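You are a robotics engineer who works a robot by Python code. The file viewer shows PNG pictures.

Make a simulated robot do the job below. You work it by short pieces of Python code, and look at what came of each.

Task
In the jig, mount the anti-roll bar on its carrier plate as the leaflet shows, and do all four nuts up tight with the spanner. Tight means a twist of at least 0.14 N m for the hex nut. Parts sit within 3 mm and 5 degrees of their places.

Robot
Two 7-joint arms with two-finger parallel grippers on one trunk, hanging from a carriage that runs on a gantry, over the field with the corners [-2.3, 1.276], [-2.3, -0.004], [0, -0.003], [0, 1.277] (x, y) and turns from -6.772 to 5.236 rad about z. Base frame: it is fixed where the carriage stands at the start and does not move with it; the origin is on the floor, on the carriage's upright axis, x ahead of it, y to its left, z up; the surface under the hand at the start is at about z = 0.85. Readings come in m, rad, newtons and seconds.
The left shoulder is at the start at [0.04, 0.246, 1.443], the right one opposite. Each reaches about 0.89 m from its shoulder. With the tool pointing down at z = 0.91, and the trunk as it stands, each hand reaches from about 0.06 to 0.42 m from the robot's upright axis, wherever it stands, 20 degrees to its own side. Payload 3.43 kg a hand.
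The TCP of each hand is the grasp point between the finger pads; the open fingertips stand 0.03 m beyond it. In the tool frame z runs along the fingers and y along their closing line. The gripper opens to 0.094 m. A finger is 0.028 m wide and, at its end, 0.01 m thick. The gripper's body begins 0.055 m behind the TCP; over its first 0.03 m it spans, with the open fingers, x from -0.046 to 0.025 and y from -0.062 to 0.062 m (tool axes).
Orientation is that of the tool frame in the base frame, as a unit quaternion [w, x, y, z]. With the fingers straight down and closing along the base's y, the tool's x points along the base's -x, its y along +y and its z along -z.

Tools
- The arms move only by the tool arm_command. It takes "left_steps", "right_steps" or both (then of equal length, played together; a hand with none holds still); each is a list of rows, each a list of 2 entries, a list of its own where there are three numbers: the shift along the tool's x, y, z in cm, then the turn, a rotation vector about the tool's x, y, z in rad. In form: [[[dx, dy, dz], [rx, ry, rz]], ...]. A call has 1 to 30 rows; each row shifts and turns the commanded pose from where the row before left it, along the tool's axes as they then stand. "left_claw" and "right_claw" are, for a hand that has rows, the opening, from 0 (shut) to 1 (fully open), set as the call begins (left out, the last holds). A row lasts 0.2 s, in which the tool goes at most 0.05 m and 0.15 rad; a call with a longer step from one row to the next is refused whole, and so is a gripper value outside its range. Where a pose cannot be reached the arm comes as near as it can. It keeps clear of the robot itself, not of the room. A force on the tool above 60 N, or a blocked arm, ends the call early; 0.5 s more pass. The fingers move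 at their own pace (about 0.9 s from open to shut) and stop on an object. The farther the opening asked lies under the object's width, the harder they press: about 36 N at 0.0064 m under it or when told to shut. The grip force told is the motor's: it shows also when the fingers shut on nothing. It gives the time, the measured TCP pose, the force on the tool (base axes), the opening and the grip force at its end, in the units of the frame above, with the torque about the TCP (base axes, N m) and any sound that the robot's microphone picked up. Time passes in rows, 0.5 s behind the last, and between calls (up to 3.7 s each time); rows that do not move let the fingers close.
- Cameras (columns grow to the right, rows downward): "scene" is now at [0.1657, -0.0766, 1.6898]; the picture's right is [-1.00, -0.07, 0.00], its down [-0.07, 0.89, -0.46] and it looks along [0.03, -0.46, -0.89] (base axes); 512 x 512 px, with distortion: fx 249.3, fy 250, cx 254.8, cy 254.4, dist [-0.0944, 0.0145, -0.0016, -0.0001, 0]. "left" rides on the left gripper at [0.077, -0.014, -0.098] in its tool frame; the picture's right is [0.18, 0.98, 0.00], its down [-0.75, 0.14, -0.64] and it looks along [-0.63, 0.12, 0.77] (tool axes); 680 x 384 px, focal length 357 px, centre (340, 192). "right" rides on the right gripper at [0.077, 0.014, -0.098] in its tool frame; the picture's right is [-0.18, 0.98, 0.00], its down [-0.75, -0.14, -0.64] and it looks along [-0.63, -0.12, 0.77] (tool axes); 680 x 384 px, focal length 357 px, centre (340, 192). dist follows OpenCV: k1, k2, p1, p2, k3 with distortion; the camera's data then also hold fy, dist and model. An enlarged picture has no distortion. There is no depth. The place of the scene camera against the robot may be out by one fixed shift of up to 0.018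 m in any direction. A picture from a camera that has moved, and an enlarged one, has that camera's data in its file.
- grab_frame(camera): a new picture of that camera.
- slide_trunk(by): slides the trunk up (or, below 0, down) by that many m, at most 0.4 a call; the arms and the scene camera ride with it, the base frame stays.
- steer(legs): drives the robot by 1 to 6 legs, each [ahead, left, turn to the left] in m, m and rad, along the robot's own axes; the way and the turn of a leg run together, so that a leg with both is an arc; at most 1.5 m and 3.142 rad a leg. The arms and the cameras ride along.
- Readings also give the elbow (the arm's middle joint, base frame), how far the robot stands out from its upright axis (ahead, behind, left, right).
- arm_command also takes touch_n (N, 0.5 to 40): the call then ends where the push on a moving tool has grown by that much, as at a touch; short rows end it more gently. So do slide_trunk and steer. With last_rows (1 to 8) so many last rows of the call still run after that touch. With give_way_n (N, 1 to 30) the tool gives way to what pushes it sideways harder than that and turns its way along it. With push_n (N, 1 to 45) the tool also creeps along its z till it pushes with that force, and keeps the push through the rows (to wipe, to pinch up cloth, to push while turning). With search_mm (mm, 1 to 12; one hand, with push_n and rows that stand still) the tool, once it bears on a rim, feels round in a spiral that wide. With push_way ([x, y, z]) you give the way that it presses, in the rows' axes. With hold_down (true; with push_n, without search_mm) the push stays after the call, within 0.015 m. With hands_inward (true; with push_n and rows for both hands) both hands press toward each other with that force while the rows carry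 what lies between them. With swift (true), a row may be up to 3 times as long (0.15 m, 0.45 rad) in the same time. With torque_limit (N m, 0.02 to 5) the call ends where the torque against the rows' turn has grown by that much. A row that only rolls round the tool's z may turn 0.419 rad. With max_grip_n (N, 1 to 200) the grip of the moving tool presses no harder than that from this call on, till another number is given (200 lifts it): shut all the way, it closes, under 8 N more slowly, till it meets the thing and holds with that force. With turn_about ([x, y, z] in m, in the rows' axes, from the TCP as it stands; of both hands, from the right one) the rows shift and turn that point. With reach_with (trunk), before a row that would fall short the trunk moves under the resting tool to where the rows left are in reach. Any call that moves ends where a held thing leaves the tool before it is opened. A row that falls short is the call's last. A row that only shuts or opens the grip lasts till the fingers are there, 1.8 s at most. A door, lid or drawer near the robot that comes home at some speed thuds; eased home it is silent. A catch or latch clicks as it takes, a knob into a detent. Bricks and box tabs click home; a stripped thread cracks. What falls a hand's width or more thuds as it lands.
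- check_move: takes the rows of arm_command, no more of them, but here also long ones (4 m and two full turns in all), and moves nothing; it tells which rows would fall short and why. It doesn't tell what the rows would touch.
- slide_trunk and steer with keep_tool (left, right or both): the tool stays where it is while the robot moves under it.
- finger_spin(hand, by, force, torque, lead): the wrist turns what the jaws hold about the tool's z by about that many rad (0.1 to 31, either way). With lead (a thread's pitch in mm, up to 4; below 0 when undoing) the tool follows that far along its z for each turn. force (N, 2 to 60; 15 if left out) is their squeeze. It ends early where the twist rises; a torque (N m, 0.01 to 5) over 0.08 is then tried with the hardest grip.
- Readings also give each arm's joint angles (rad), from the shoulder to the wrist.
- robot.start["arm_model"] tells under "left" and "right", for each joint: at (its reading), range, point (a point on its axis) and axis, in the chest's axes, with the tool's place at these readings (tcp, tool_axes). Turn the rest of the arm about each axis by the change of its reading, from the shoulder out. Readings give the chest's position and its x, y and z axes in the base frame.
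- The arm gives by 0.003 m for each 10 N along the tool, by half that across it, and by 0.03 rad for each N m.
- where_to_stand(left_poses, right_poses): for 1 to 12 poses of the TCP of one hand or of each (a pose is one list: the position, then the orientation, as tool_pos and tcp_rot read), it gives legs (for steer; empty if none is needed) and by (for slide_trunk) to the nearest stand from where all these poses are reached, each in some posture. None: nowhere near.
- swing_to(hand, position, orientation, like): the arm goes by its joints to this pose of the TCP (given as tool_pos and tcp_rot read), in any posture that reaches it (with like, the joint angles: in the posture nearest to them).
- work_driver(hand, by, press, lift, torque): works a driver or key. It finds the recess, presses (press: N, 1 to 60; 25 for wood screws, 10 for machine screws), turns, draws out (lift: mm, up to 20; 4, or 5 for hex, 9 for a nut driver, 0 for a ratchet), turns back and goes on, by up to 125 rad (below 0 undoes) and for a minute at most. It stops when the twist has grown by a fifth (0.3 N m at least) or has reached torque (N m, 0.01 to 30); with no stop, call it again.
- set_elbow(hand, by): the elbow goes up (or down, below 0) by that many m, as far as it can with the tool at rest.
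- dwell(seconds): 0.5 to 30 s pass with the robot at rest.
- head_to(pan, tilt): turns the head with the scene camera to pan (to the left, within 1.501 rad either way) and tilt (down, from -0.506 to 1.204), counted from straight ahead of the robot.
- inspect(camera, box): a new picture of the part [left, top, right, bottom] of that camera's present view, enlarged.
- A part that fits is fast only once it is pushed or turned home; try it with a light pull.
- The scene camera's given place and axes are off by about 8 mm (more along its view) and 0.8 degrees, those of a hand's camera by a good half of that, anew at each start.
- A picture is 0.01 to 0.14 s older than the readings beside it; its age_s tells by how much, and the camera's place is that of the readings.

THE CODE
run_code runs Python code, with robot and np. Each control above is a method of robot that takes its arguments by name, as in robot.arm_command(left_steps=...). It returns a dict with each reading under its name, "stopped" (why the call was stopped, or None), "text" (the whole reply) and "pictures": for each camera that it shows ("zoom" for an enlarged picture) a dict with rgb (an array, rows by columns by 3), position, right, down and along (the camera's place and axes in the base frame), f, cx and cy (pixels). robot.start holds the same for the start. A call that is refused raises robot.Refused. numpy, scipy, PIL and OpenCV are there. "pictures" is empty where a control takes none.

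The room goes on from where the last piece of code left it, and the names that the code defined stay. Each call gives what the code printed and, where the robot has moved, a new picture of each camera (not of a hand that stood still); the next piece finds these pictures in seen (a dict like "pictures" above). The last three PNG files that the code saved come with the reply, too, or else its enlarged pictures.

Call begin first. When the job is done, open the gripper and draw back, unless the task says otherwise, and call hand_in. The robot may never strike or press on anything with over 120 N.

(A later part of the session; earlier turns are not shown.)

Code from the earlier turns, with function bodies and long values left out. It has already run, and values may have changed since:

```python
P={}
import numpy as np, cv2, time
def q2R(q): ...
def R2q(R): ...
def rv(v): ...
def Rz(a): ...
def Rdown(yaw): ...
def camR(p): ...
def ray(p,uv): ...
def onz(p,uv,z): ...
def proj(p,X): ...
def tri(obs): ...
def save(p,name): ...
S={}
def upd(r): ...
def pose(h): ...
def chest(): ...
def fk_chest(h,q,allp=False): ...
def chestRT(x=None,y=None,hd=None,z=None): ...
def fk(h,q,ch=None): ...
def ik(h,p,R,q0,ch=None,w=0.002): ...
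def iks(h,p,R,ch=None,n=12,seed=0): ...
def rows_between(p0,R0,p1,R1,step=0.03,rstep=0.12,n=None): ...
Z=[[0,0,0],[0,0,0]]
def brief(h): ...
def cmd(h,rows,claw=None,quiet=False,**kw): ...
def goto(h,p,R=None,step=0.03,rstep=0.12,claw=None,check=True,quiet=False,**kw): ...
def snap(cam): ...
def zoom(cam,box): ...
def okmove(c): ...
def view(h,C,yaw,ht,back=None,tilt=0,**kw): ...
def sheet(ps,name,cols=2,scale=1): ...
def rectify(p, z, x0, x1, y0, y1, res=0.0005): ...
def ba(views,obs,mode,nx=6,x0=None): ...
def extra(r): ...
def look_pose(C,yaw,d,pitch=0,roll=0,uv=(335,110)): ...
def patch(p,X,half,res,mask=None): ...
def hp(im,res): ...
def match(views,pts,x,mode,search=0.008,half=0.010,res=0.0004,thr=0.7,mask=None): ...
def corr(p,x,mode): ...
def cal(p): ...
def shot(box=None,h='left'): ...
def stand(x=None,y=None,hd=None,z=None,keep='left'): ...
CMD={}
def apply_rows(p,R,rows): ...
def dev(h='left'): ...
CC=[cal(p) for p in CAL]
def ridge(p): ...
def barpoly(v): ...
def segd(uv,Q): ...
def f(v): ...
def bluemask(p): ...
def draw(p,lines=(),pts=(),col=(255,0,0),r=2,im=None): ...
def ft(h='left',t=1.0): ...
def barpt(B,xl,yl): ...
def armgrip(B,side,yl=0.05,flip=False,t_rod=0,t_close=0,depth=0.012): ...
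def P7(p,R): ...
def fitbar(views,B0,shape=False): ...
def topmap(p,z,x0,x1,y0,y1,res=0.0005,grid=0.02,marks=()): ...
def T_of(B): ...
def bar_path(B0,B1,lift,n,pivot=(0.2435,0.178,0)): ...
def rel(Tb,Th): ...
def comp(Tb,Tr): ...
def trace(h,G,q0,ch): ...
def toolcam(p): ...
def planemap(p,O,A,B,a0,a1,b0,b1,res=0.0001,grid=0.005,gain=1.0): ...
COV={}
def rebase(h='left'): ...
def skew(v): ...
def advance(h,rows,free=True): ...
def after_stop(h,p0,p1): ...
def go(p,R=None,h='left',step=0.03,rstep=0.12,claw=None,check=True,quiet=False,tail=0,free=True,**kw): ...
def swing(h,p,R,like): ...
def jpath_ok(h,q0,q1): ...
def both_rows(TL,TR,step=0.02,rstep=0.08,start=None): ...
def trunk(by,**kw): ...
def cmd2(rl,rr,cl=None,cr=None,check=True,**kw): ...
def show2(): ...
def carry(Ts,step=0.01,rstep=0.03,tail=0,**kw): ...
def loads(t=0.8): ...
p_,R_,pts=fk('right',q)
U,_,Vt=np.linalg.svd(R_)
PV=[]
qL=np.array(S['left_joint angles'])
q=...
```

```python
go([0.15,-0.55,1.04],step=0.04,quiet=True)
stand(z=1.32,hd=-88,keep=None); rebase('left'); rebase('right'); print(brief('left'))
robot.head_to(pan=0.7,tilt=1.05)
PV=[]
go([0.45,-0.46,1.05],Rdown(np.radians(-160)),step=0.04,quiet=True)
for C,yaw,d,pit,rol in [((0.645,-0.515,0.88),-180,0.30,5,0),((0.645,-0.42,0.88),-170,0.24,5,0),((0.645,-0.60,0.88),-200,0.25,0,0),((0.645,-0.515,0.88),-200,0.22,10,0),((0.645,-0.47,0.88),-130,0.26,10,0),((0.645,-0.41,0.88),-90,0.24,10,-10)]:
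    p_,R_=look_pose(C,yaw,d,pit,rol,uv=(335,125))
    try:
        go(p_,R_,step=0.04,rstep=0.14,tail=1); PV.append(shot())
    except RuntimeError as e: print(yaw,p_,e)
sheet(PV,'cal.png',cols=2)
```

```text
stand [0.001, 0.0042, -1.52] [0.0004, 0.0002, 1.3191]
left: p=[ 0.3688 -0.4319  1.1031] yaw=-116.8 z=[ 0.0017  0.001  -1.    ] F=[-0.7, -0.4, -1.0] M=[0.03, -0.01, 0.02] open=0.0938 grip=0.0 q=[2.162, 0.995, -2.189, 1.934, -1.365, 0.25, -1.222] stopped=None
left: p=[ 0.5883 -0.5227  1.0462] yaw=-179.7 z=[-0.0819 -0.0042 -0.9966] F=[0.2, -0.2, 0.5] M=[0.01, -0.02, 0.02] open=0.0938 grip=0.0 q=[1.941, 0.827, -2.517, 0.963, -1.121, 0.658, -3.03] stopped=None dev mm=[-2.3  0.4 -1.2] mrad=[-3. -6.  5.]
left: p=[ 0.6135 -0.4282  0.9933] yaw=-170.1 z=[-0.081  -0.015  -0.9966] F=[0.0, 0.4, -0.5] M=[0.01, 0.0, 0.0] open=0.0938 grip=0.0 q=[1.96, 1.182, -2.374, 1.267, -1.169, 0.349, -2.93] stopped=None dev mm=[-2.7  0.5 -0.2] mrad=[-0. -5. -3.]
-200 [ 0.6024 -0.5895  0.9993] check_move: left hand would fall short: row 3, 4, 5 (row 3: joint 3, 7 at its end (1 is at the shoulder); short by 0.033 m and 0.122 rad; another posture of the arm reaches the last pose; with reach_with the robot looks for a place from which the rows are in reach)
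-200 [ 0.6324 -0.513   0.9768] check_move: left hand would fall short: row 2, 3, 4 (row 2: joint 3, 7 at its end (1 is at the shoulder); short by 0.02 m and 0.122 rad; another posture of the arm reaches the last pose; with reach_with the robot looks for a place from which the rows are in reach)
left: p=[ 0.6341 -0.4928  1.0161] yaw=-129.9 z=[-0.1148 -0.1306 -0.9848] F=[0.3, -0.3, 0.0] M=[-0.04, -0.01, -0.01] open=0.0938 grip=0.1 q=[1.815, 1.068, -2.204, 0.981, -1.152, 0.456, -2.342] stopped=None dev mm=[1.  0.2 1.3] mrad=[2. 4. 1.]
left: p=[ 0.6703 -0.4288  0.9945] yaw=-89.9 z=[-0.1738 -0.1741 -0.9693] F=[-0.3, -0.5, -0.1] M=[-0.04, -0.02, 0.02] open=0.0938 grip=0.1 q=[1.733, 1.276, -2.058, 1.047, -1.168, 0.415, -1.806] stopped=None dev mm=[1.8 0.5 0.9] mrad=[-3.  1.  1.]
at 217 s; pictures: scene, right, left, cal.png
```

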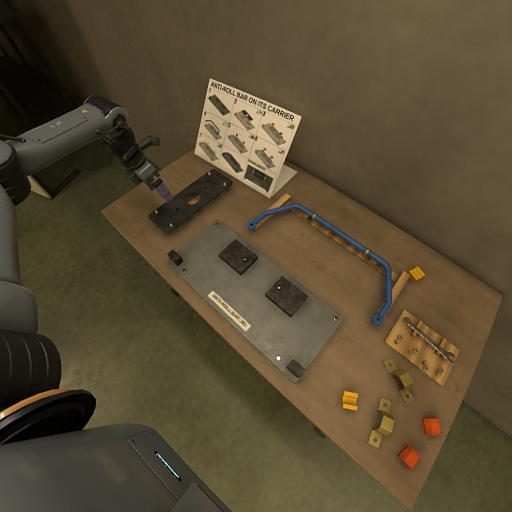

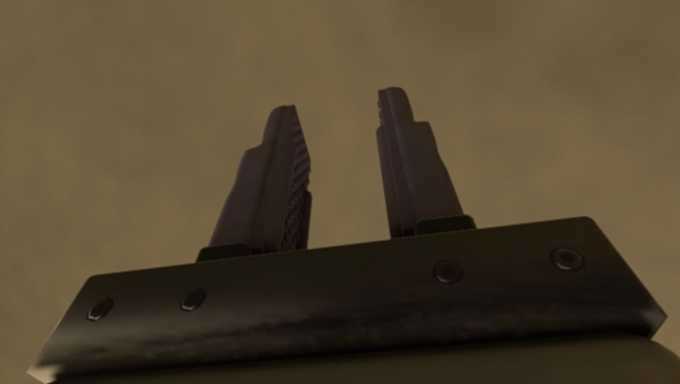

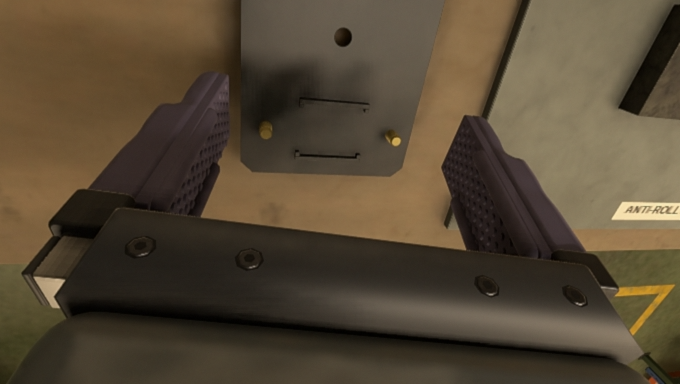

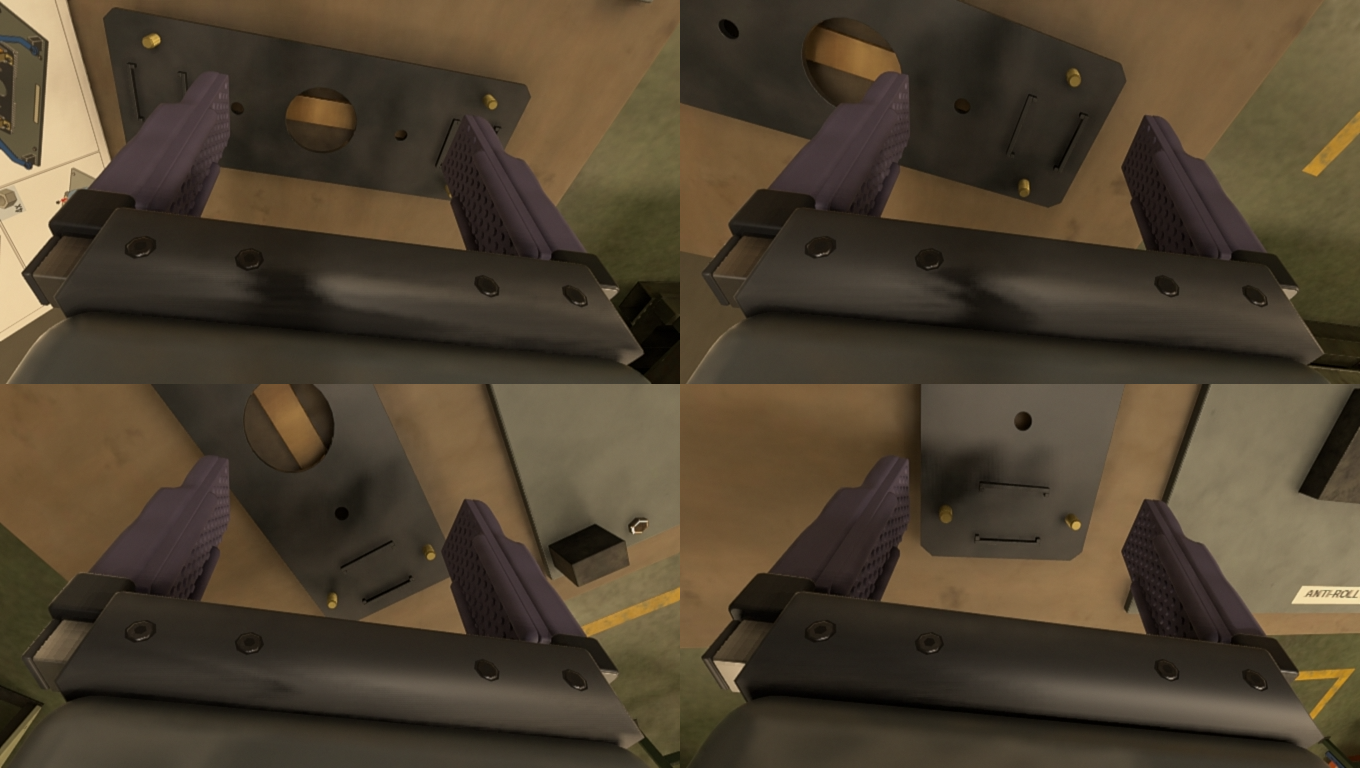

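```python
for n,o in dict(hole=[(0,(401,135)),(1,(282,105)),(2,(342,129)),(3,(343,37))],hole2=[(0,(237,108)),(1,(49,29))],
   cornerA=[(0,(530,97)),(1,(446,80)),(3,(403,164))],cornerB=[(1,(380,202)),(2,(330,231)),(3,(252,173))],
   stud1=[(0,(491,104)),(1,(394,80)),(2,(430,172)),(3,(396,141))],stud2=[(1,(344,191)),(2,(332,221)),(3,(265,133))]).items():
    print(n,tri([(PV[i],uv) for i,uv in o]))
sheet([topmap(p,0.880,0.57,0.73,-0.70,-0.33,0.0004) for p in PV],'z0.png',cols=4)
L=[zoom('scene',b) for b in ([192,80,302,195],[228,145,283,195],[245,108,300,160],[195,110,258,175])]
sheet(L,'z1.png',cols=2,scale=1.5)
```

```text
hole (array([ 0.65  , -0.4579,  0.8766]), [0.0004998734746204123, 0.0005727475481178557, 7.588468086275014e-05, 0.00033355194011098035])
hole2 (array([ 0.6514, -0.5986,  0.8754]), [0.00017496524322535163, 0.00017496524322538592])
cornerA (array([ 0.5945, -0.3735,  0.8893]), [0.0011379594932801097, 0.005095195586004386, 0.006141517134418362])
cornerB (array([ 0.706 , -0.3646,  0.8703]), [0.004034135147939809, 0.01064468401816404, 0.007014867129209217])
stud1 (array([ 0.6058, -0.3984,  0.8899]), [0.0014340965130538133, 0.0006532343013994367, 0.0009714677321407164, 0.0005065085949887819])
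stud2 (array([ 0.6945, -0.3969,  0.8887]), [0.0005963491733631997, 0.0009715905117990283, 0.0005660573983125918])
at 217 s; pictures: z0.png, z1.png
```

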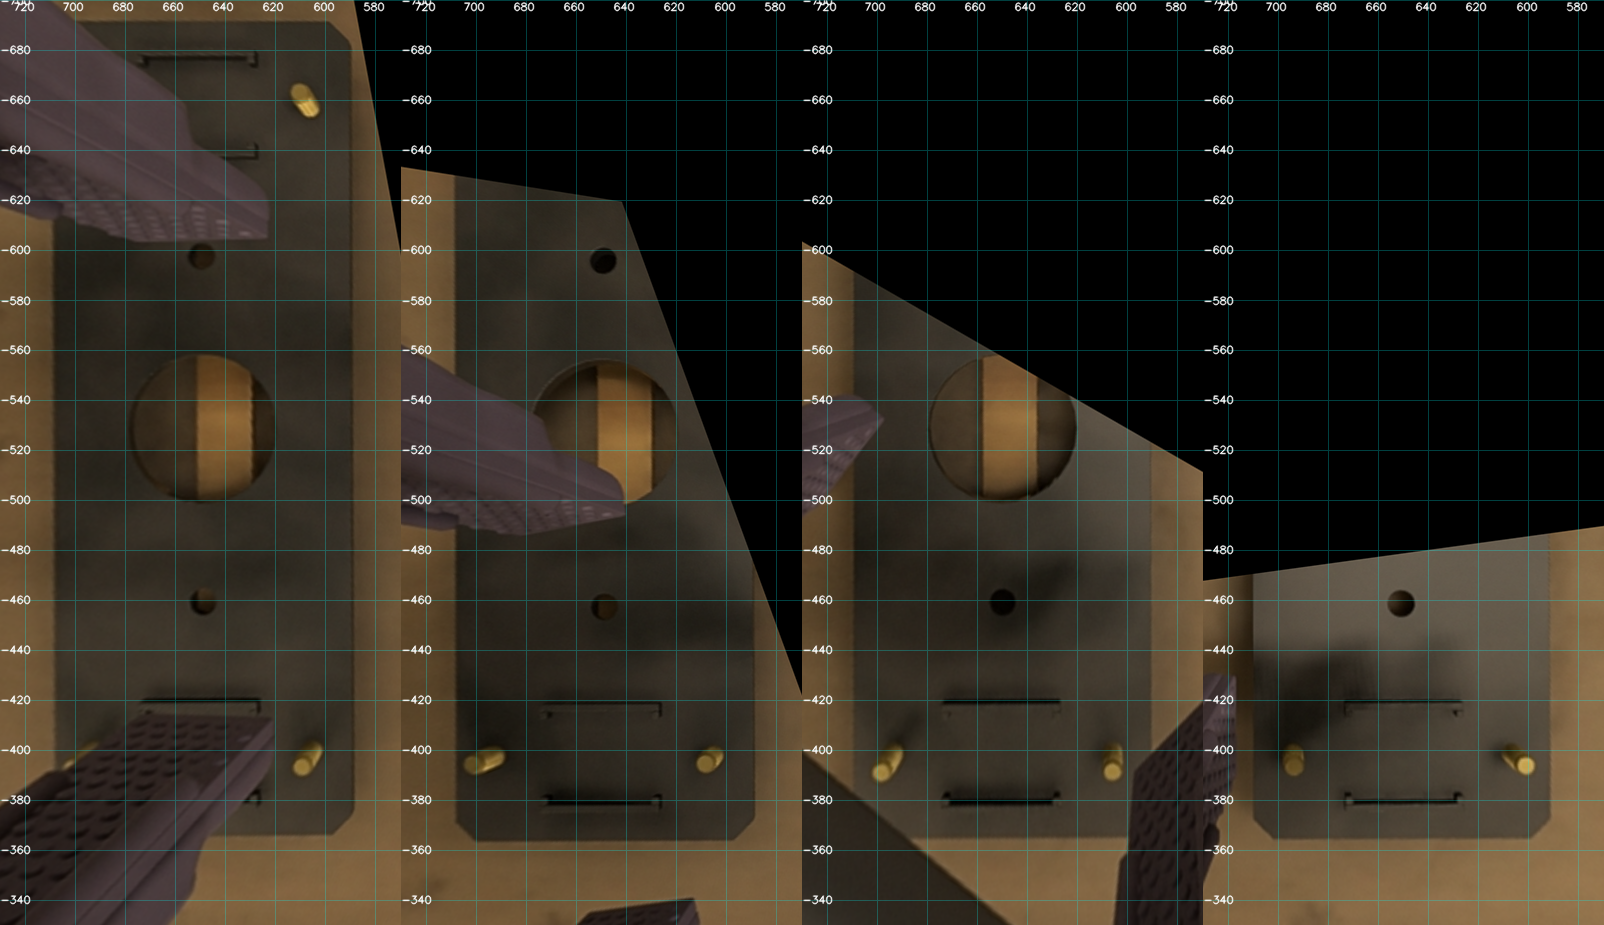

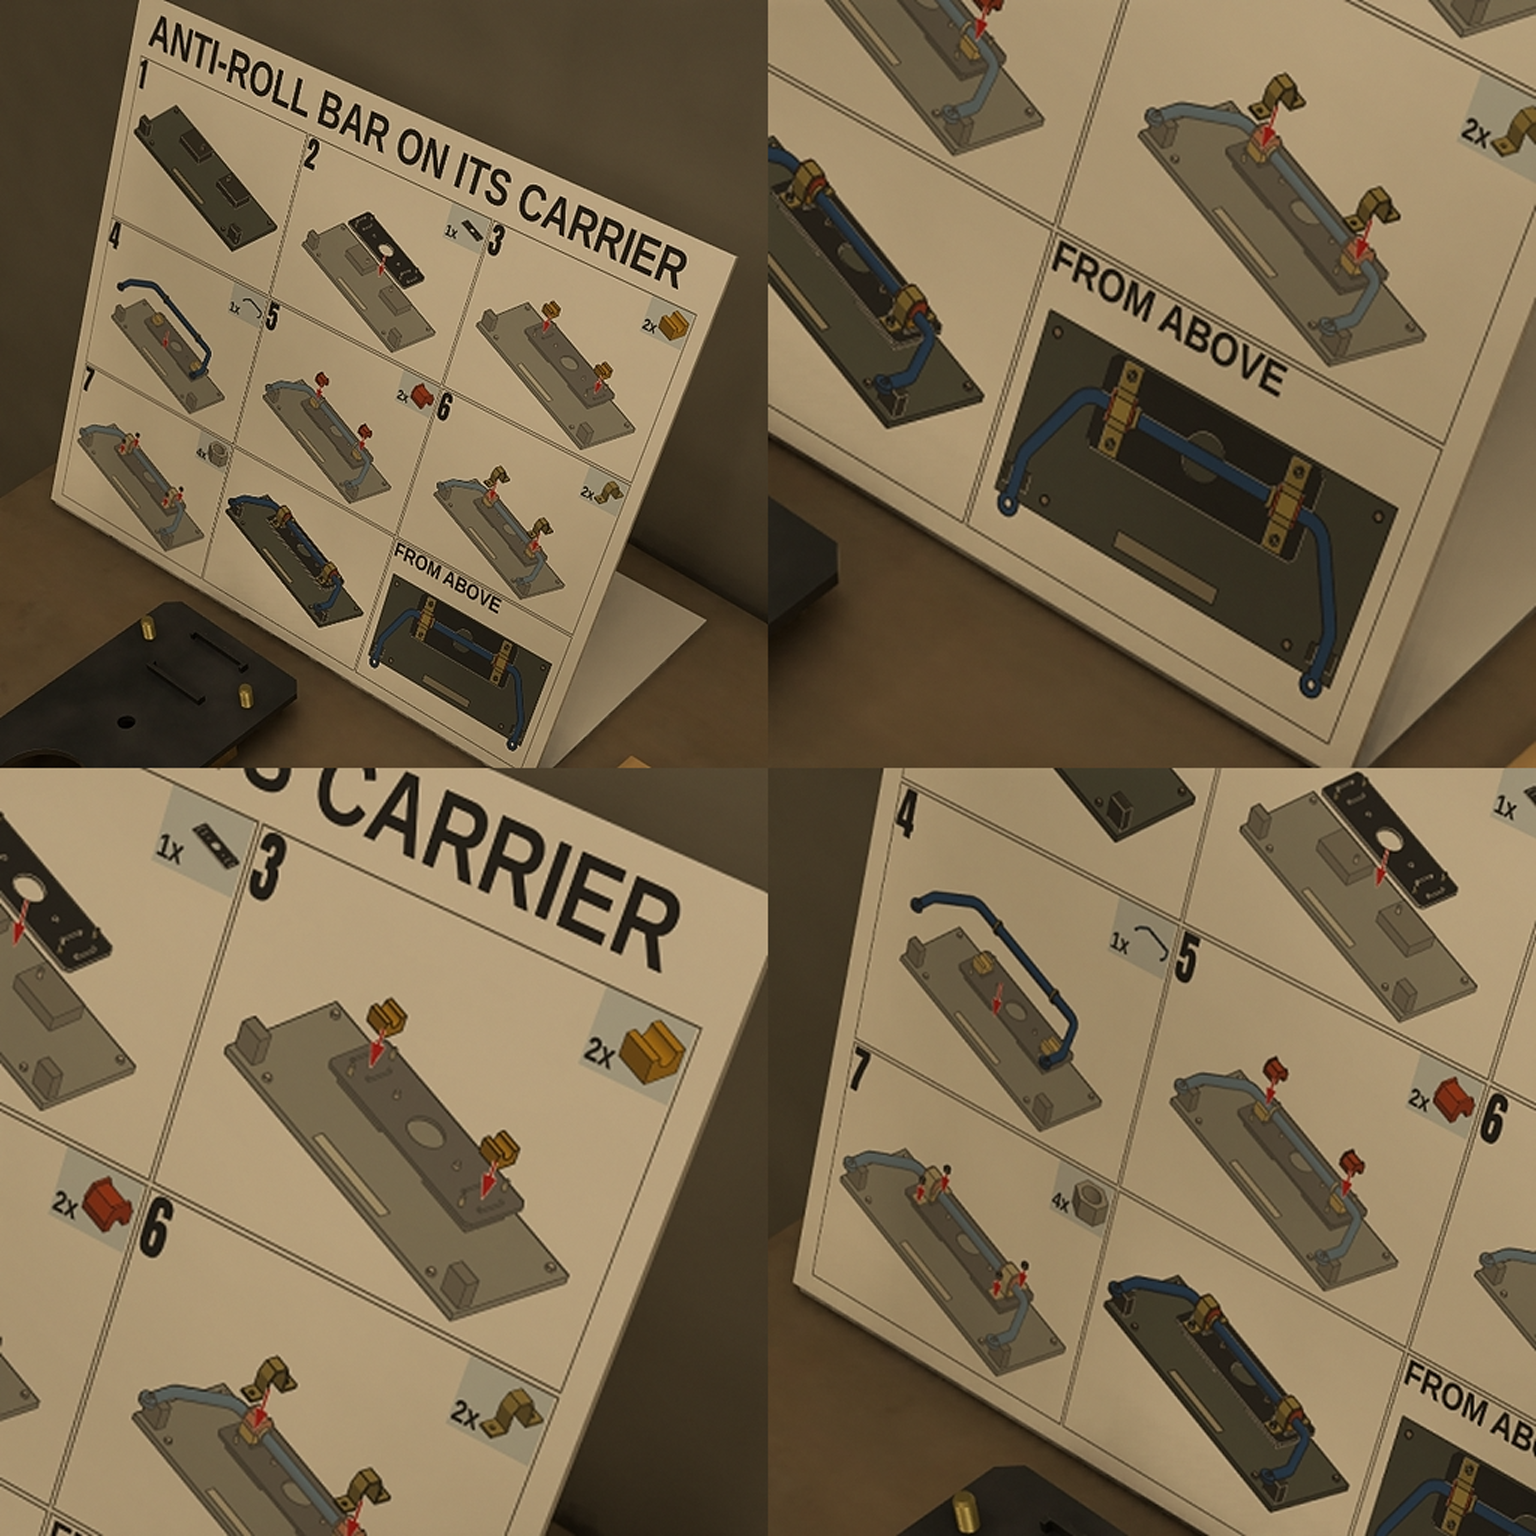

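```python
PC=np.array([0.6505,-0.5283,0.8765]); pyaw=np.radians(0.4)
go([0.64,-0.48,0.99],Rdown(np.radians(-45)),step=0.03,claw=0.12,quiet=True)
go([PC[0],PC[1],0.95],Rdown(pyaw),step=0.03,tail=2)
PV2=[shot()]
go([PC[0],PC[1],0.915],step=0.01,tail=2)
PV2.append(shot())
circ=lambda c,r,n=48: np.array(c)+r*np.c_[np.cos(np.linspace(0,2*np.pi,n)),np.sin(np.linspace(0,2*np.pi,n)),np.zeros(n)]
sheet([draw(p,[circ(PC,0.03),circ(PC+[0.0005,-0.07,0],0.0055),circ(PC+[-0.0005,0.07,0],0.0055)]) for p in PV2],'z0.png',cols=1,scale=1.5)
```

```text
left: p=[ 0.6516 -0.5268  0.952 ] yaw=0.3 z=[-0.002 -0.    -1.   ] F=[-0.7, 0.5, -0.2] M=[-0.03, 0.0, 0.01] open=0.0115 grip=0.1 q=[1.456, 0.621, -2.47, 0.281, -1.063, 0.869, -0.098] stopped=None dev mm=[0.9 1.3 1.7] mrad=[ 0.  2. -1.]
left: p=[ 0.6509 -0.5275  0.9157] yaw=0.2 z=[-0.002 -0.    -1.   ] F=[-0.5, -0.6, -1.1] M=[-0.02, 0.0, 0.0] open=0.0115 grip=0.1 q=[1.382, 0.607, -2.536, 0.271, -0.892, 0.925, 0.051] stopped=None dev mm=[0.4 0.7 0.6] mrad=[-0.  2. -3.]
at 223 s; pictures: scene, left, z0.png
```

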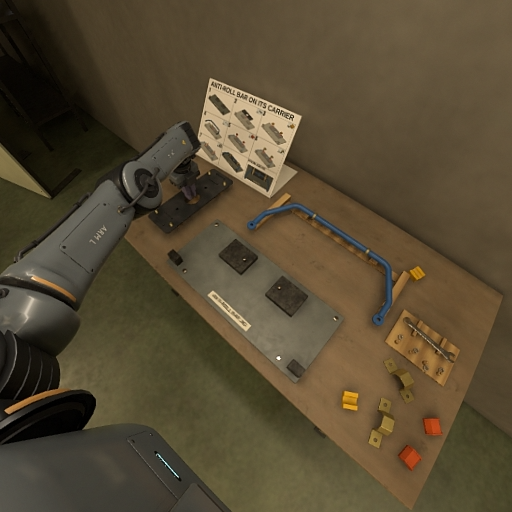

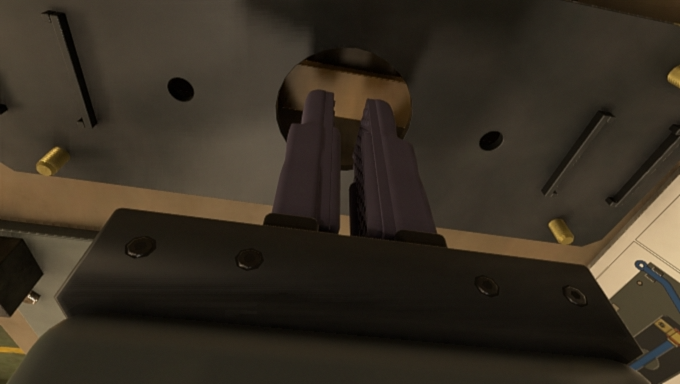

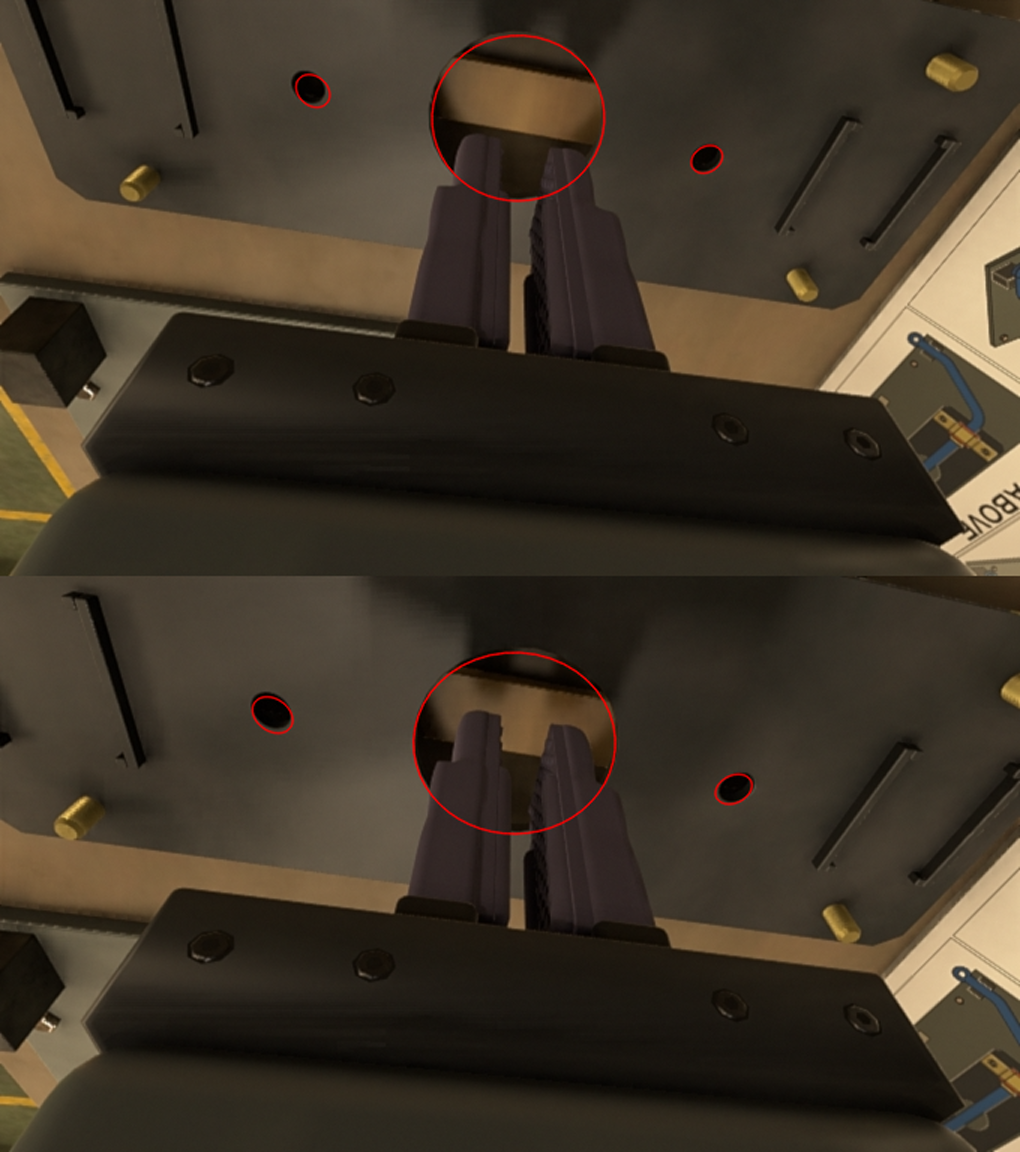

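```python
go([PC[0],PC[1],0.93],step=0.01,quiet=True)
stand(hd=-92,z=1.30,keep='left'); print(brief('left'),dev('left'))
CMD['left']=(shot()['toolbest'][0],CMD['left'][1]); COV['left']=np.diag([0.001**2]*3+[0.003**2]*3)
go([PC[0]+0.0003,PC[1],0.912],step=0.01)
go([PC[0]+0.0003,PC[1],0.894],step=0.002,touch_n=4)
```

```text
stand [0.0007, 0.0003, -1.608] [-0.0006, 0.0001, 1.303]
left: p=[ 0.6533 -0.528   0.9305] yaw=0.3 z=[ 0.  0. -1.] F=[-0.2, 0.0, -0.2] M=[0.02, -0.01, 0.02] open=0.0115 grip=0.1 q=[1.367, 0.698, -2.211, 0.141, -1.23, 0.719, -0.333] stopped=None dev mm=[2.9 0.4 0.4] mrad=[ 0.  0. -1.]
left: p=[ 0.6495 -0.5272  0.9114] yaw=0.3 z=[ 0.  0. -1.] F=[-0.4, -0.2, 0.2] M=[-0.02, 0.01, 0.02] open=0.0115 grip=0.0 q=[1.354, 0.728, -2.175, 0.216, -1.176, 0.67, -0.279] stopped=None dev mm=[-0.6  0.5 -0.3] mrad=[ 0. -0. -1.]
left: p=[ 0.6508 -0.5286  0.8948] yaw=0.3 z=[ 0.  0. -1.] F=[0.1, -0.2, -0.4] M=[0.0, -0.01, 0.01] open=0.0115 grip=0.1 q=[1.346, 0.742, -2.26, 0.286, -1.063, 0.719, -0.161] stopped=None dev mm=[-0.  -0.2  0.5] mrad=[ 0. -0. -0.]
at 229 s; pictures: scene, right, left
```

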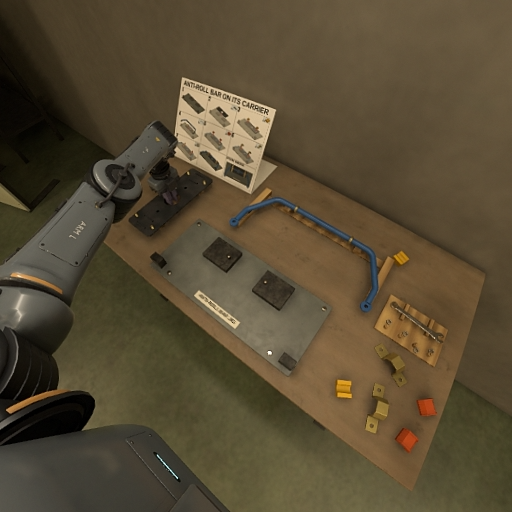

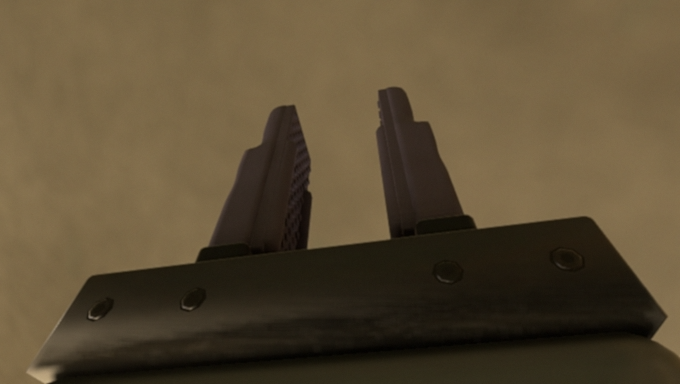

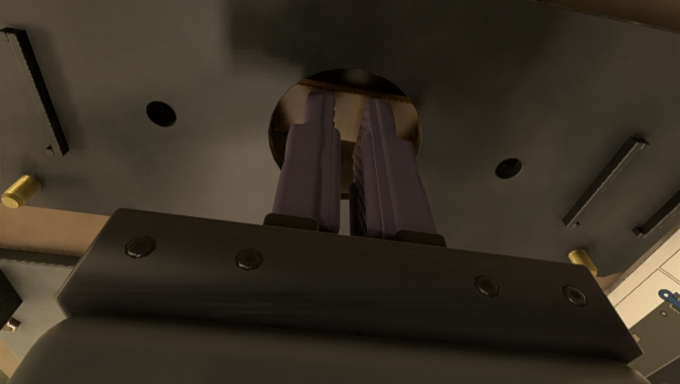

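```python
cmd('left',[Z]*3,claw=0.33)
cmd('left',[Z]*4,claw=0.55)
print(ft())
P['pl0']=shot()
```

```text
left: p=[ 0.6509 -0.5285  0.8948] yaw=0.3 z=[ 0.  0. -1.] F=[-0.9, 0.7, 0.1] M=[-0.04, 0.01, -0.01] open=0.0308 grip=0.0 q=[1.346, 0.742, -2.258, 0.286, -1.065, 0.719, -0.161] stopped=None
left: p=[ 0.6507 -0.5287  0.8948] yaw=0.2 z=[ 0.002 -0.002 -1.   ] F=[-0.3, 0.0, 0.2] M=[-0.03, 0.05, -0.06] open=0.0334 grip=0.1 q=[1.346, 0.742, -2.258, 0.286, -1.065, 0.719, -0.162] stopped=None
(array([-1.3, -1. ,  0.2]), array([ 0.01,  0.01, -0.03]))
at 238 s; pictures: scene, left
```

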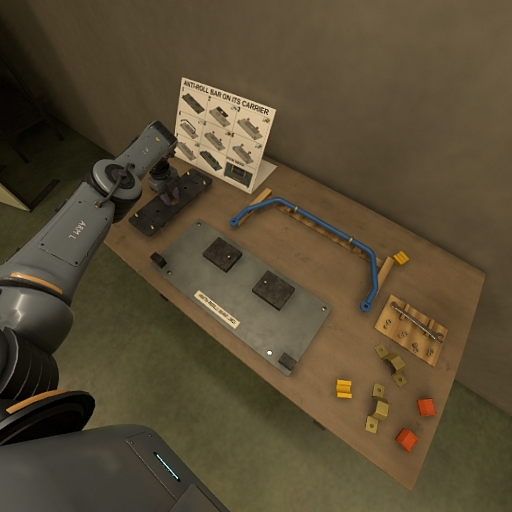

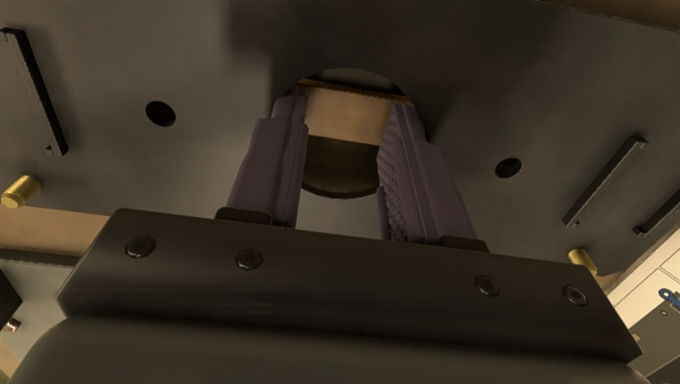

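```python
for z in (0.896,0.898,0.900,0.902):
    go([PC[0]+0.0003,PC[1],z],step=0.001,free=False,quiet=True); F,M=ft(t=0.8); print(z,pose('left')[0],F,M,S['left_opening'],S['left_grip_force'])
P['pl1']=shot()
```

```text
0.896 [ 0.6503 -0.5284  0.8948] [ 1.6 -2.  -6. ] [-0.08  0.04 -0.05] 0.0335 0.0
0.898 [ 0.65   -0.527   0.8938] [  0.7  -0.8 -11.4] [-0.01  0.11  0.  ] 0.0335 0.1
0.9 [ 0.6491 -0.5267  0.895 ] [  0.4  -0.9 -14.3] [-0.05  0.01 -0.01] 0.0339 0.0
0.902 [ 0.6487 -0.527   0.8974] [  0.2  -0.3 -14.6] [ 0.01  0.03 -0.01] 0.0339 0.1
at 250 s; pictures: scene
```

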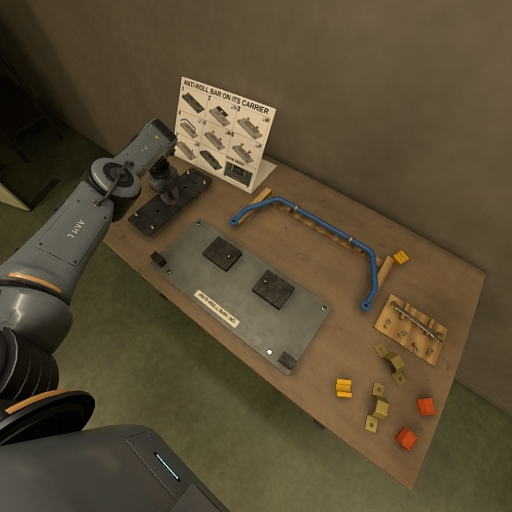

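```python
def darkblob(p,uv,r=22):
    g=cv2.cvtColor(p['rgb'],cv2.COLOR_RGB2GRAY).astype(float); u,v=int(uv[0]),int(uv[1]); w=g[v-r:v+r+1,u-r:u+r+1]
    bg=np.median(w); lo=np.percentile(w,5); m=np.clip((bg-w)/(bg-lo),0,1); m[m<0.35]=0; m=np.minimum(m/0.7,1)
    Y,X=np.mgrid[-r:r+1,-r:r+1]; return np.array([u+(m*X).sum()/m.sum(),v+(m*Y).sum()/m.sum()])
def platerel(p):
    t=toolcam(p); a=darkblob(p,(160,113)); b=darkblob(p,(508,167))
    oa,da=ray(t,a); ob_,db=ray(t,b)
    zs=np.linspace(0,0.04,401); d=[np.linalg.norm((oa+da*(z-oa[2])/da[2])-(ob_+db*(z-ob_[2])/db[2])) for z in zs]; z=zs[np.argmin(np.abs(np.array(d)-0.14))]
    return a,b,z,oa+da*(z-oa[2])/da[2],ob_+db*(z-ob_[2])/db[2]
print(platerel(P['pl0'])); print(platerel(P['pl1']))
go([PC[0]+0.0003,PC[1],0.904],step=0.001,free=False,quiet=True)
for i in range(2):
    F,M=ft(t=8); print(F,M,S['left_opening'],pose('left')[0]); print(platerel(shot()))
```

```text
(array([160.1571, 113.347 ]), array([507.6879, 167.3344]), np.float64(0.016800000000000002), array([ 0.0006, -0.07  ,  0.0168]), array([0.0008, 0.07  , 0.0168]))
(array([160.4251, 112.4331]), array([507.5606, 166.4879]), np.float64(0.0172), array([ 0.0008, -0.07  ,  0.0172]), array([0.0009, 0.07  , 0.0172]))
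[ -0.6   0.7 -14.5] [ 0.02 -0.04  0.  ] 0.0339 [ 0.6486 -0.5264  0.8994]
(array([160.8548, 111.4991]), array([507.2348, 165.5332]), np.float64(0.0177), array([ 0.0009, -0.07  ,  0.0177]), array([0.0011, 0.07  , 0.0177]))
[  1.1   0.  -13.8] [-0.01 -0.01  0.  ] 0.0339 [ 0.6486 -0.5264  0.8994]
(array([160.8026, 111.2453]), array([507.3308, 165.3584]), np.float64(0.0177), array([ 0.001 , -0.07  ,  0.0177]), array([0.0011, 0.07  , 0.0177]))
at 271 s; pictures: scene
```

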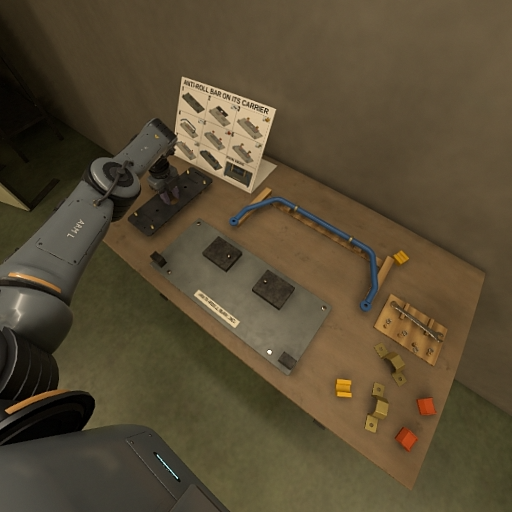

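```python
go([PC[0]+0.0003,PC[1],0.895],step=0.001,free=False,quiet=True); print(ft(),pose('left')[0])
cmd('left',[Z]*3,claw=0.27)
go([PC[0]+0.0003,PC[1],0.8905],step=0.001,touch_n=4)
cmd('left',[Z]*5,claw=0.7)
print(platerel(shot()))
go([PC[0]+0.0003,PC[1],0.900],step=0.001,free=False); print(platerel(shot()))
for k in range(2):
    cmd('left',[[[0,0,-0.3],[0,0,0]]]*2+[Z]+[[[-0.5,0,0],[0,0,0]]]*2+[[[0.5,0,0],[0,0,0]]]*2+[Z]+[[[0,0,0.3],[0,0,0]]]*2)
    print(platerel(shot()))
```

```text
(array([ 1.9, -0.9,  0.5]), array([ 0.04,  0.69, -0.01])) [ 0.65   -0.5263  0.896 ]
left: p=[ 0.6512 -0.5273  0.894 ] yaw=0.1 z=[ 0.002  0.002 -1.   ] F=[0.1, -0.6, -0.5] M=[-0.04, 0.03, 0.0] open=0.0287 grip=0.1 q=[1.349, 0.745, -2.255, 0.29, -1.07, 0.712, -0.166] stopped=None
left: p=[ 0.6495 -0.5268  0.8915] yaw=0.1 z=[ 0.002  0.002 -1.   ] F=[-0.3, 0.2, 0.2] M=[-0.01, -0.01, 0.0] open=0.0258 grip=0.0 q=[1.34, 0.737, -2.286, 0.286, -1.038, 0.74, -0.134] stopped=None dev mm=[-0.9  1.1  0.7] mrad=[ 2. -2. -4.]
left: p=[ 0.6507 -0.5282  0.8905] yaw=0.3 z=[ 0.002  0.002 -1.   ] F=[-2.1, 2.7, 0.8] M=[-0.02, 0.02, 0.1] open=0.0334 grip=0.0 q=[1.34, 0.738, -2.283, 0.286, -1.042, 0.738, -0.134] stopped=None
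(array([156.616 , 117.1844]), array([510.2884, 173.4504]), np.float64(0.013300000000000001), array([ 0.001 , -0.0699,  0.0133]), array([0.0003, 0.0701, 0.0133]))
left: p=[ 0.6491 -0.5276  0.8935] yaw=0.2 z=[ 0.002  0.002 -1.   ] F=[-0.1, -0.3, -14.3] M=[0.02, 0.02, 0.03] open=0.0334 grip=0.0 q=[1.351, 0.745, -2.251, 0.291, -1.072, 0.709, -0.168] stopped=None dev mm=[-1.7  0.7 -6.5] mrad=[ 2. -2. -2.]
(array([156.703 , 116.8523]), array([510.2396, 173.1915]), np.float64(0.0134), array([ 0.001 , -0.0699,  0.0134]), array([0.0003, 0.0701, 0.0134]))
left: p=[ 0.6489 -0.5274  0.8937] yaw=0.2 z=[-0.     0.002 -1.   ] F=[-0.4, -0.9, -14.2] M=[0.01, 0.04, -0.04] open=0.0335 grip=0.1 q=[1.367, 0.757, -2.264, 0.323, -1.061, 0.705, -0.148] stopped=None
(array([157.095 , 116.2985]), array([510.015 , 172.5015]), np.float64(0.013800000000000002), array([ 0.0011, -0.0699,  0.0138]), array([0.0004, 0.0701, 0.0138]))
left: p=[ 0.6482 -0.5269  0.8934] yaw=0.1 z=[ 0.002  0.    -1.   ] F=[0.2, 0.2, -14.5] M=[0.01, -0.01, -0.01] open=0.0334 grip=0.2 q=[1.36, 0.754, -2.241, 0.309, -1.079, 0.691, -0.171] stopped=None
(array([157.4217, 115.7718]), array([509.8374, 171.9638]), np.float64(0.014100000000000001), array([ 0.0011, -0.0699,  0.0141]), array([0.0004, 0.0701, 0.0141]))
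at 296 s; pictures: scene, left
```

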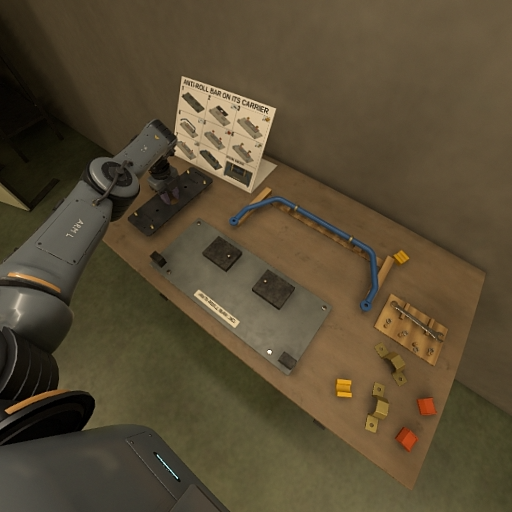

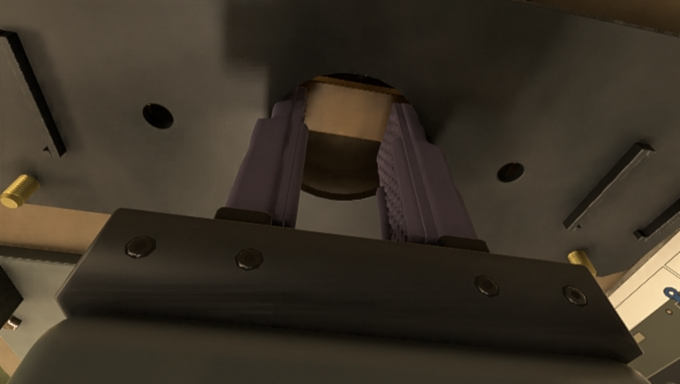

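```python
pL,e=tri([(CC[i],uv) for i,uv in {0:(385,133),1:(412,146),2:(415,86),3:(374,34),5:(266,52),6:(249,112),7:(293,146),8:(258,183),11:(257,17),13:(440,24),14:(454,96),15:(418,191),16:(388,204)}.items()]); print(pL,np.round(e,4))
pR,e=tri([(CC[i],uv) for i,uv in {0:(242,111),2:(279,168),3:(343,169),4:(418,160),5:(423,81),10:(450,32),11:(451,28),12:(441,146),13:(379,209),14:(327,213),15:(228,164),16:(238,144)}.items()]); print(pR,np.round(e,4))
JC=(pL+pR)/2; jyaw=np.arctan2(*(pL-pR)[[1,0]]); print(JC,np.degrees(jyaw),np.linalg.norm(pL-pR))
def multi_rows(start,wps,step=0.02,rstep=0.08):
    rows=[];a=start
    for w in wps: rows+=rows_between(*a,np.array(w[0],float),w[1],step,rstep); a=(np.array(w[0],float),w[1])
    return rows
WP=[([0.645,-0.522,0.925],Rdown(pyaw)),([0.61,-0.49,0.955],Rdown(pyaw)),([0.45,-0.46,0.965],Rdown(np.radians(-45))),([JC[0],JC[1],0.955],Rdown(jyaw-np.pi/2)),([JC[0],JC[1],0.89],Rdown(jyaw-np.pi/2))]
print(robot.check_move(left_steps=multi_rows(CMD['left'],WP,0.04,0.14))['text'])
sheet([topmap(CC[i],0.881,0.14,0.36,-0.52,-0.42,0.0003,0.01,marks=[pL,pR]) for i in (0,3,10,15)],'z0.png',cols=2)
```

```text
[ 0.3206 -0.4678  0.889 ] [0.0012 0.0014 0.0007 0.0007 0.0007 0.0006 0.0012 0.0007 0.001  0.0009 0.0013 0.0011 0.0004]
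[ 0.1809 -0.4681  0.8894] [0.0015 0.0009 0.0011 0.     0.0005 0.0008 0.0014 0.0004 0.0004 0.0007 0.0012 0.0001]
[ 0.2507 -0.468   0.8892] 0.11341349164028111 0.13970303183114757
every row is in reach
at 298 s; pictures: scene, z0.png
```

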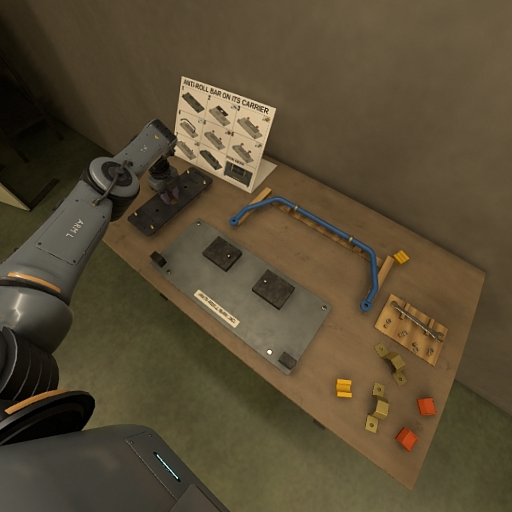

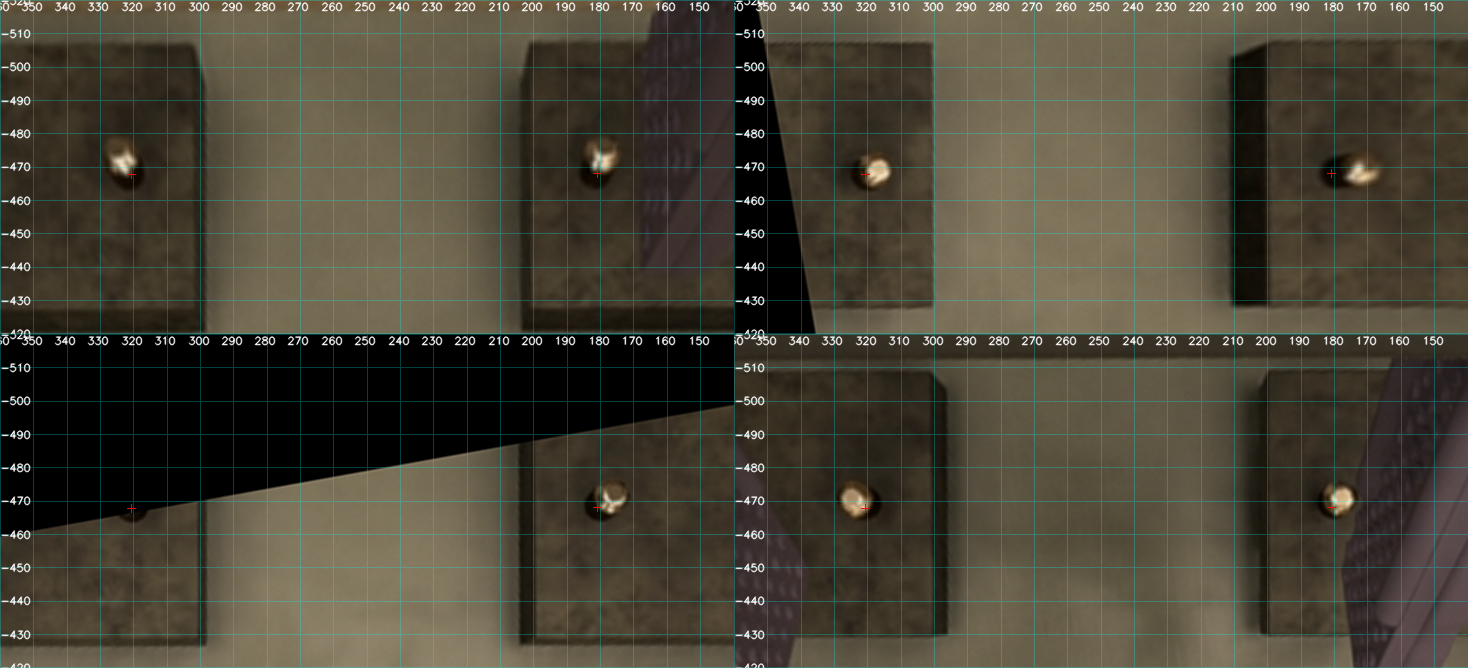

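```python
def runrows(rows,h='left',free=False,**kw):
    for i in range(0,len(rows),30):
        r=cmd(h,rows[i:i+30],quiet=True,**kw)
        if r['stopped']: after_stop(h,CMD[h][0],apply_rows(*CMD[h],rows[i:i+30])[0]); print('STOP',r['stopped']); return r
        advance(h,rows[i:i+30],free)
    return r
JC=np.array([0.2505,-0.4684,0.881]); jyaw=np.radians(0.08)
Rpl=Rdown(jyaw+np.radians(-90+0.29)); Ppl=np.array([JC[0],JC[1]+0.00075,0])
runrows(multi_rows(CMD['left'],[([0.648,-0.526,0.915],Rdown(pyaw)),([0.63,-0.505,0.94],Rdown(pyaw))],0.005,0.05))
pr_=platerel(shot()); print(brief('left'),pr_[2:])
if pr_[2]<0.017:
    runrows(multi_rows(CMD['left'],[([0.61,-0.49,0.947],Rdown(np.radians(-3)))],0.009,0.03)+multi_rows(([0.61,-0.49,0.947],Rdown(np.radians(-3))),[([0.45,-0.46,0.947],Rdown(np.radians(-45))),(Ppl+[0.015,0,0.94],Rpl)],0.016,0.07)+multi_rows((Ppl+[0.015,0,0.94],Rpl),[(Ppl+[0,0,0.925],Rpl)],0.006,0.07))
    pr_=platerel(shot()); print(brief('left'),dev('left'),pr_[2:])
```

```text
left: p=[ 0.6281 -0.5037  0.9342] yaw=0.1 z=[ 0.002  0.    -1.   ] F=[0.0, 0.2, -15.0] M=[-0.01, 0.01, -0.01] open=0.0335 grip=0.0 q=[1.497, 1.051, -1.899, 0.806, -1.257, 0.237, -0.161] stopped=None (np.float64(0.0129), array([ 0.0007, -0.0701,  0.0129]), array([0.0004, 0.0699, 0.0129]))
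left: p=[ 0.2492 -0.4667  0.9179] yaw=-89.6 z=[ 0.0028  0.     -1.    ] F=[-0.5, -1.6, -14.2] M=[-0.01, 0.01, -0.01] open=0.0336 grip=0.1 q=[1.525, 0.822, -1.892, 1.78, -1.232, -0.106, -0.583] stopped=None dev mm=[-1.3  1.  -7.1] mrad=[ 0. -3.  1.] (np.float64(0.0148), array([ 0.0012, -0.0698,  0.0148]), array([0.0007, 0.0702, 0.0148]))
at 311 s; pictures: scene, left
```

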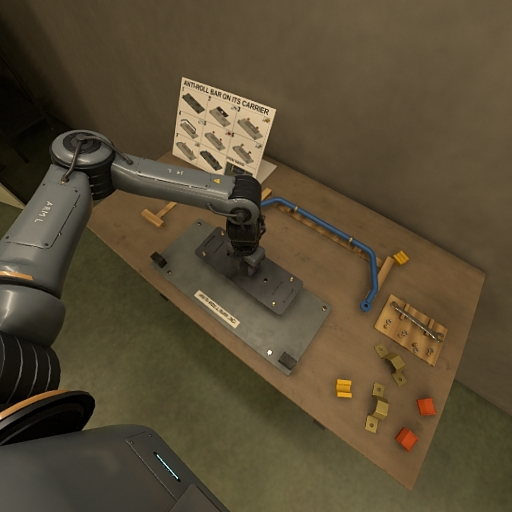

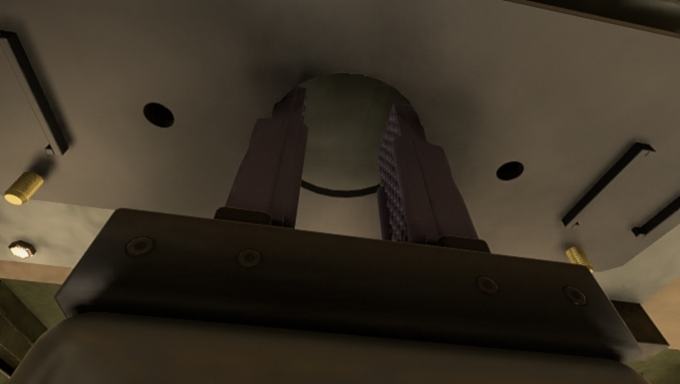

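```python
tb=shot()['toolbest']; print(tb[0],np.degrees(np.arctan2(tb[1][1,0],tb[1][0,0])))
tgt=np.array([JC[0]+0.0002,JC[1]+0.00095]); d=0.75*(tgt-tb[0][:2]); print(d)
p0=CMD['left'][0]; go(p0+[d[0],d[1],-0.003],step=0.002,free=False,check=False)
p0=CMD['left'][0]; r=go(p0+[0,0,-0.017],step=0.001,free=False,check=False,touch_n=4)
print(platerel(shot())[2:])
```

```text
[ 0.2497 -0.4676  0.9181] -89.60826603926627
[0.0007 0.0001]
left: p=[ 0.2515 -0.4673  0.9155] yaw=-89.6 z=[ 0.0028  0.     -1.    ] F=[0.1, -1.1, -15.7] M=[-0.03, 0.0, -0.01] open=0.0336 grip=0.0 q=[1.52, 0.822, -1.894, 1.777, -1.225, -0.11, -0.588] stopped=None dev mm=[ 0.3  0.3 -6.5] mrad=[ 0. -3.  1.]
   note: stopped in row 7 (left hand): the force on the tool changed by as much as was asked; the commanded pose now lies on the row's line, as far along as the tool got
left: p=[ 0.25   -0.4675  0.9062] yaw=-89.7 z=[ 0.0028 -0.0056 -1.    ] F=[-1.2, -1.8, -14.1] M=[-0.03, 0.02, 0.02] open=0.0336 grip=0.0 q=[1.501, 0.819, -1.899, 1.763, -1.206, -0.122, -0.599] stopped=stopped in row 7 (left hand): the force on the tool changed by as much as was asked; the commanded pose now lies on the row's line, as far along as the tool got dev mm=[-1.2  0.1  0. ] mrad=[-6. -3. -1.]
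(np.float64(0.0159), array([ 0.0015, -0.0702,  0.0159]), array([0.0012, 0.0698, 0.0159]))
at 317 s; pictures: scene, left
```

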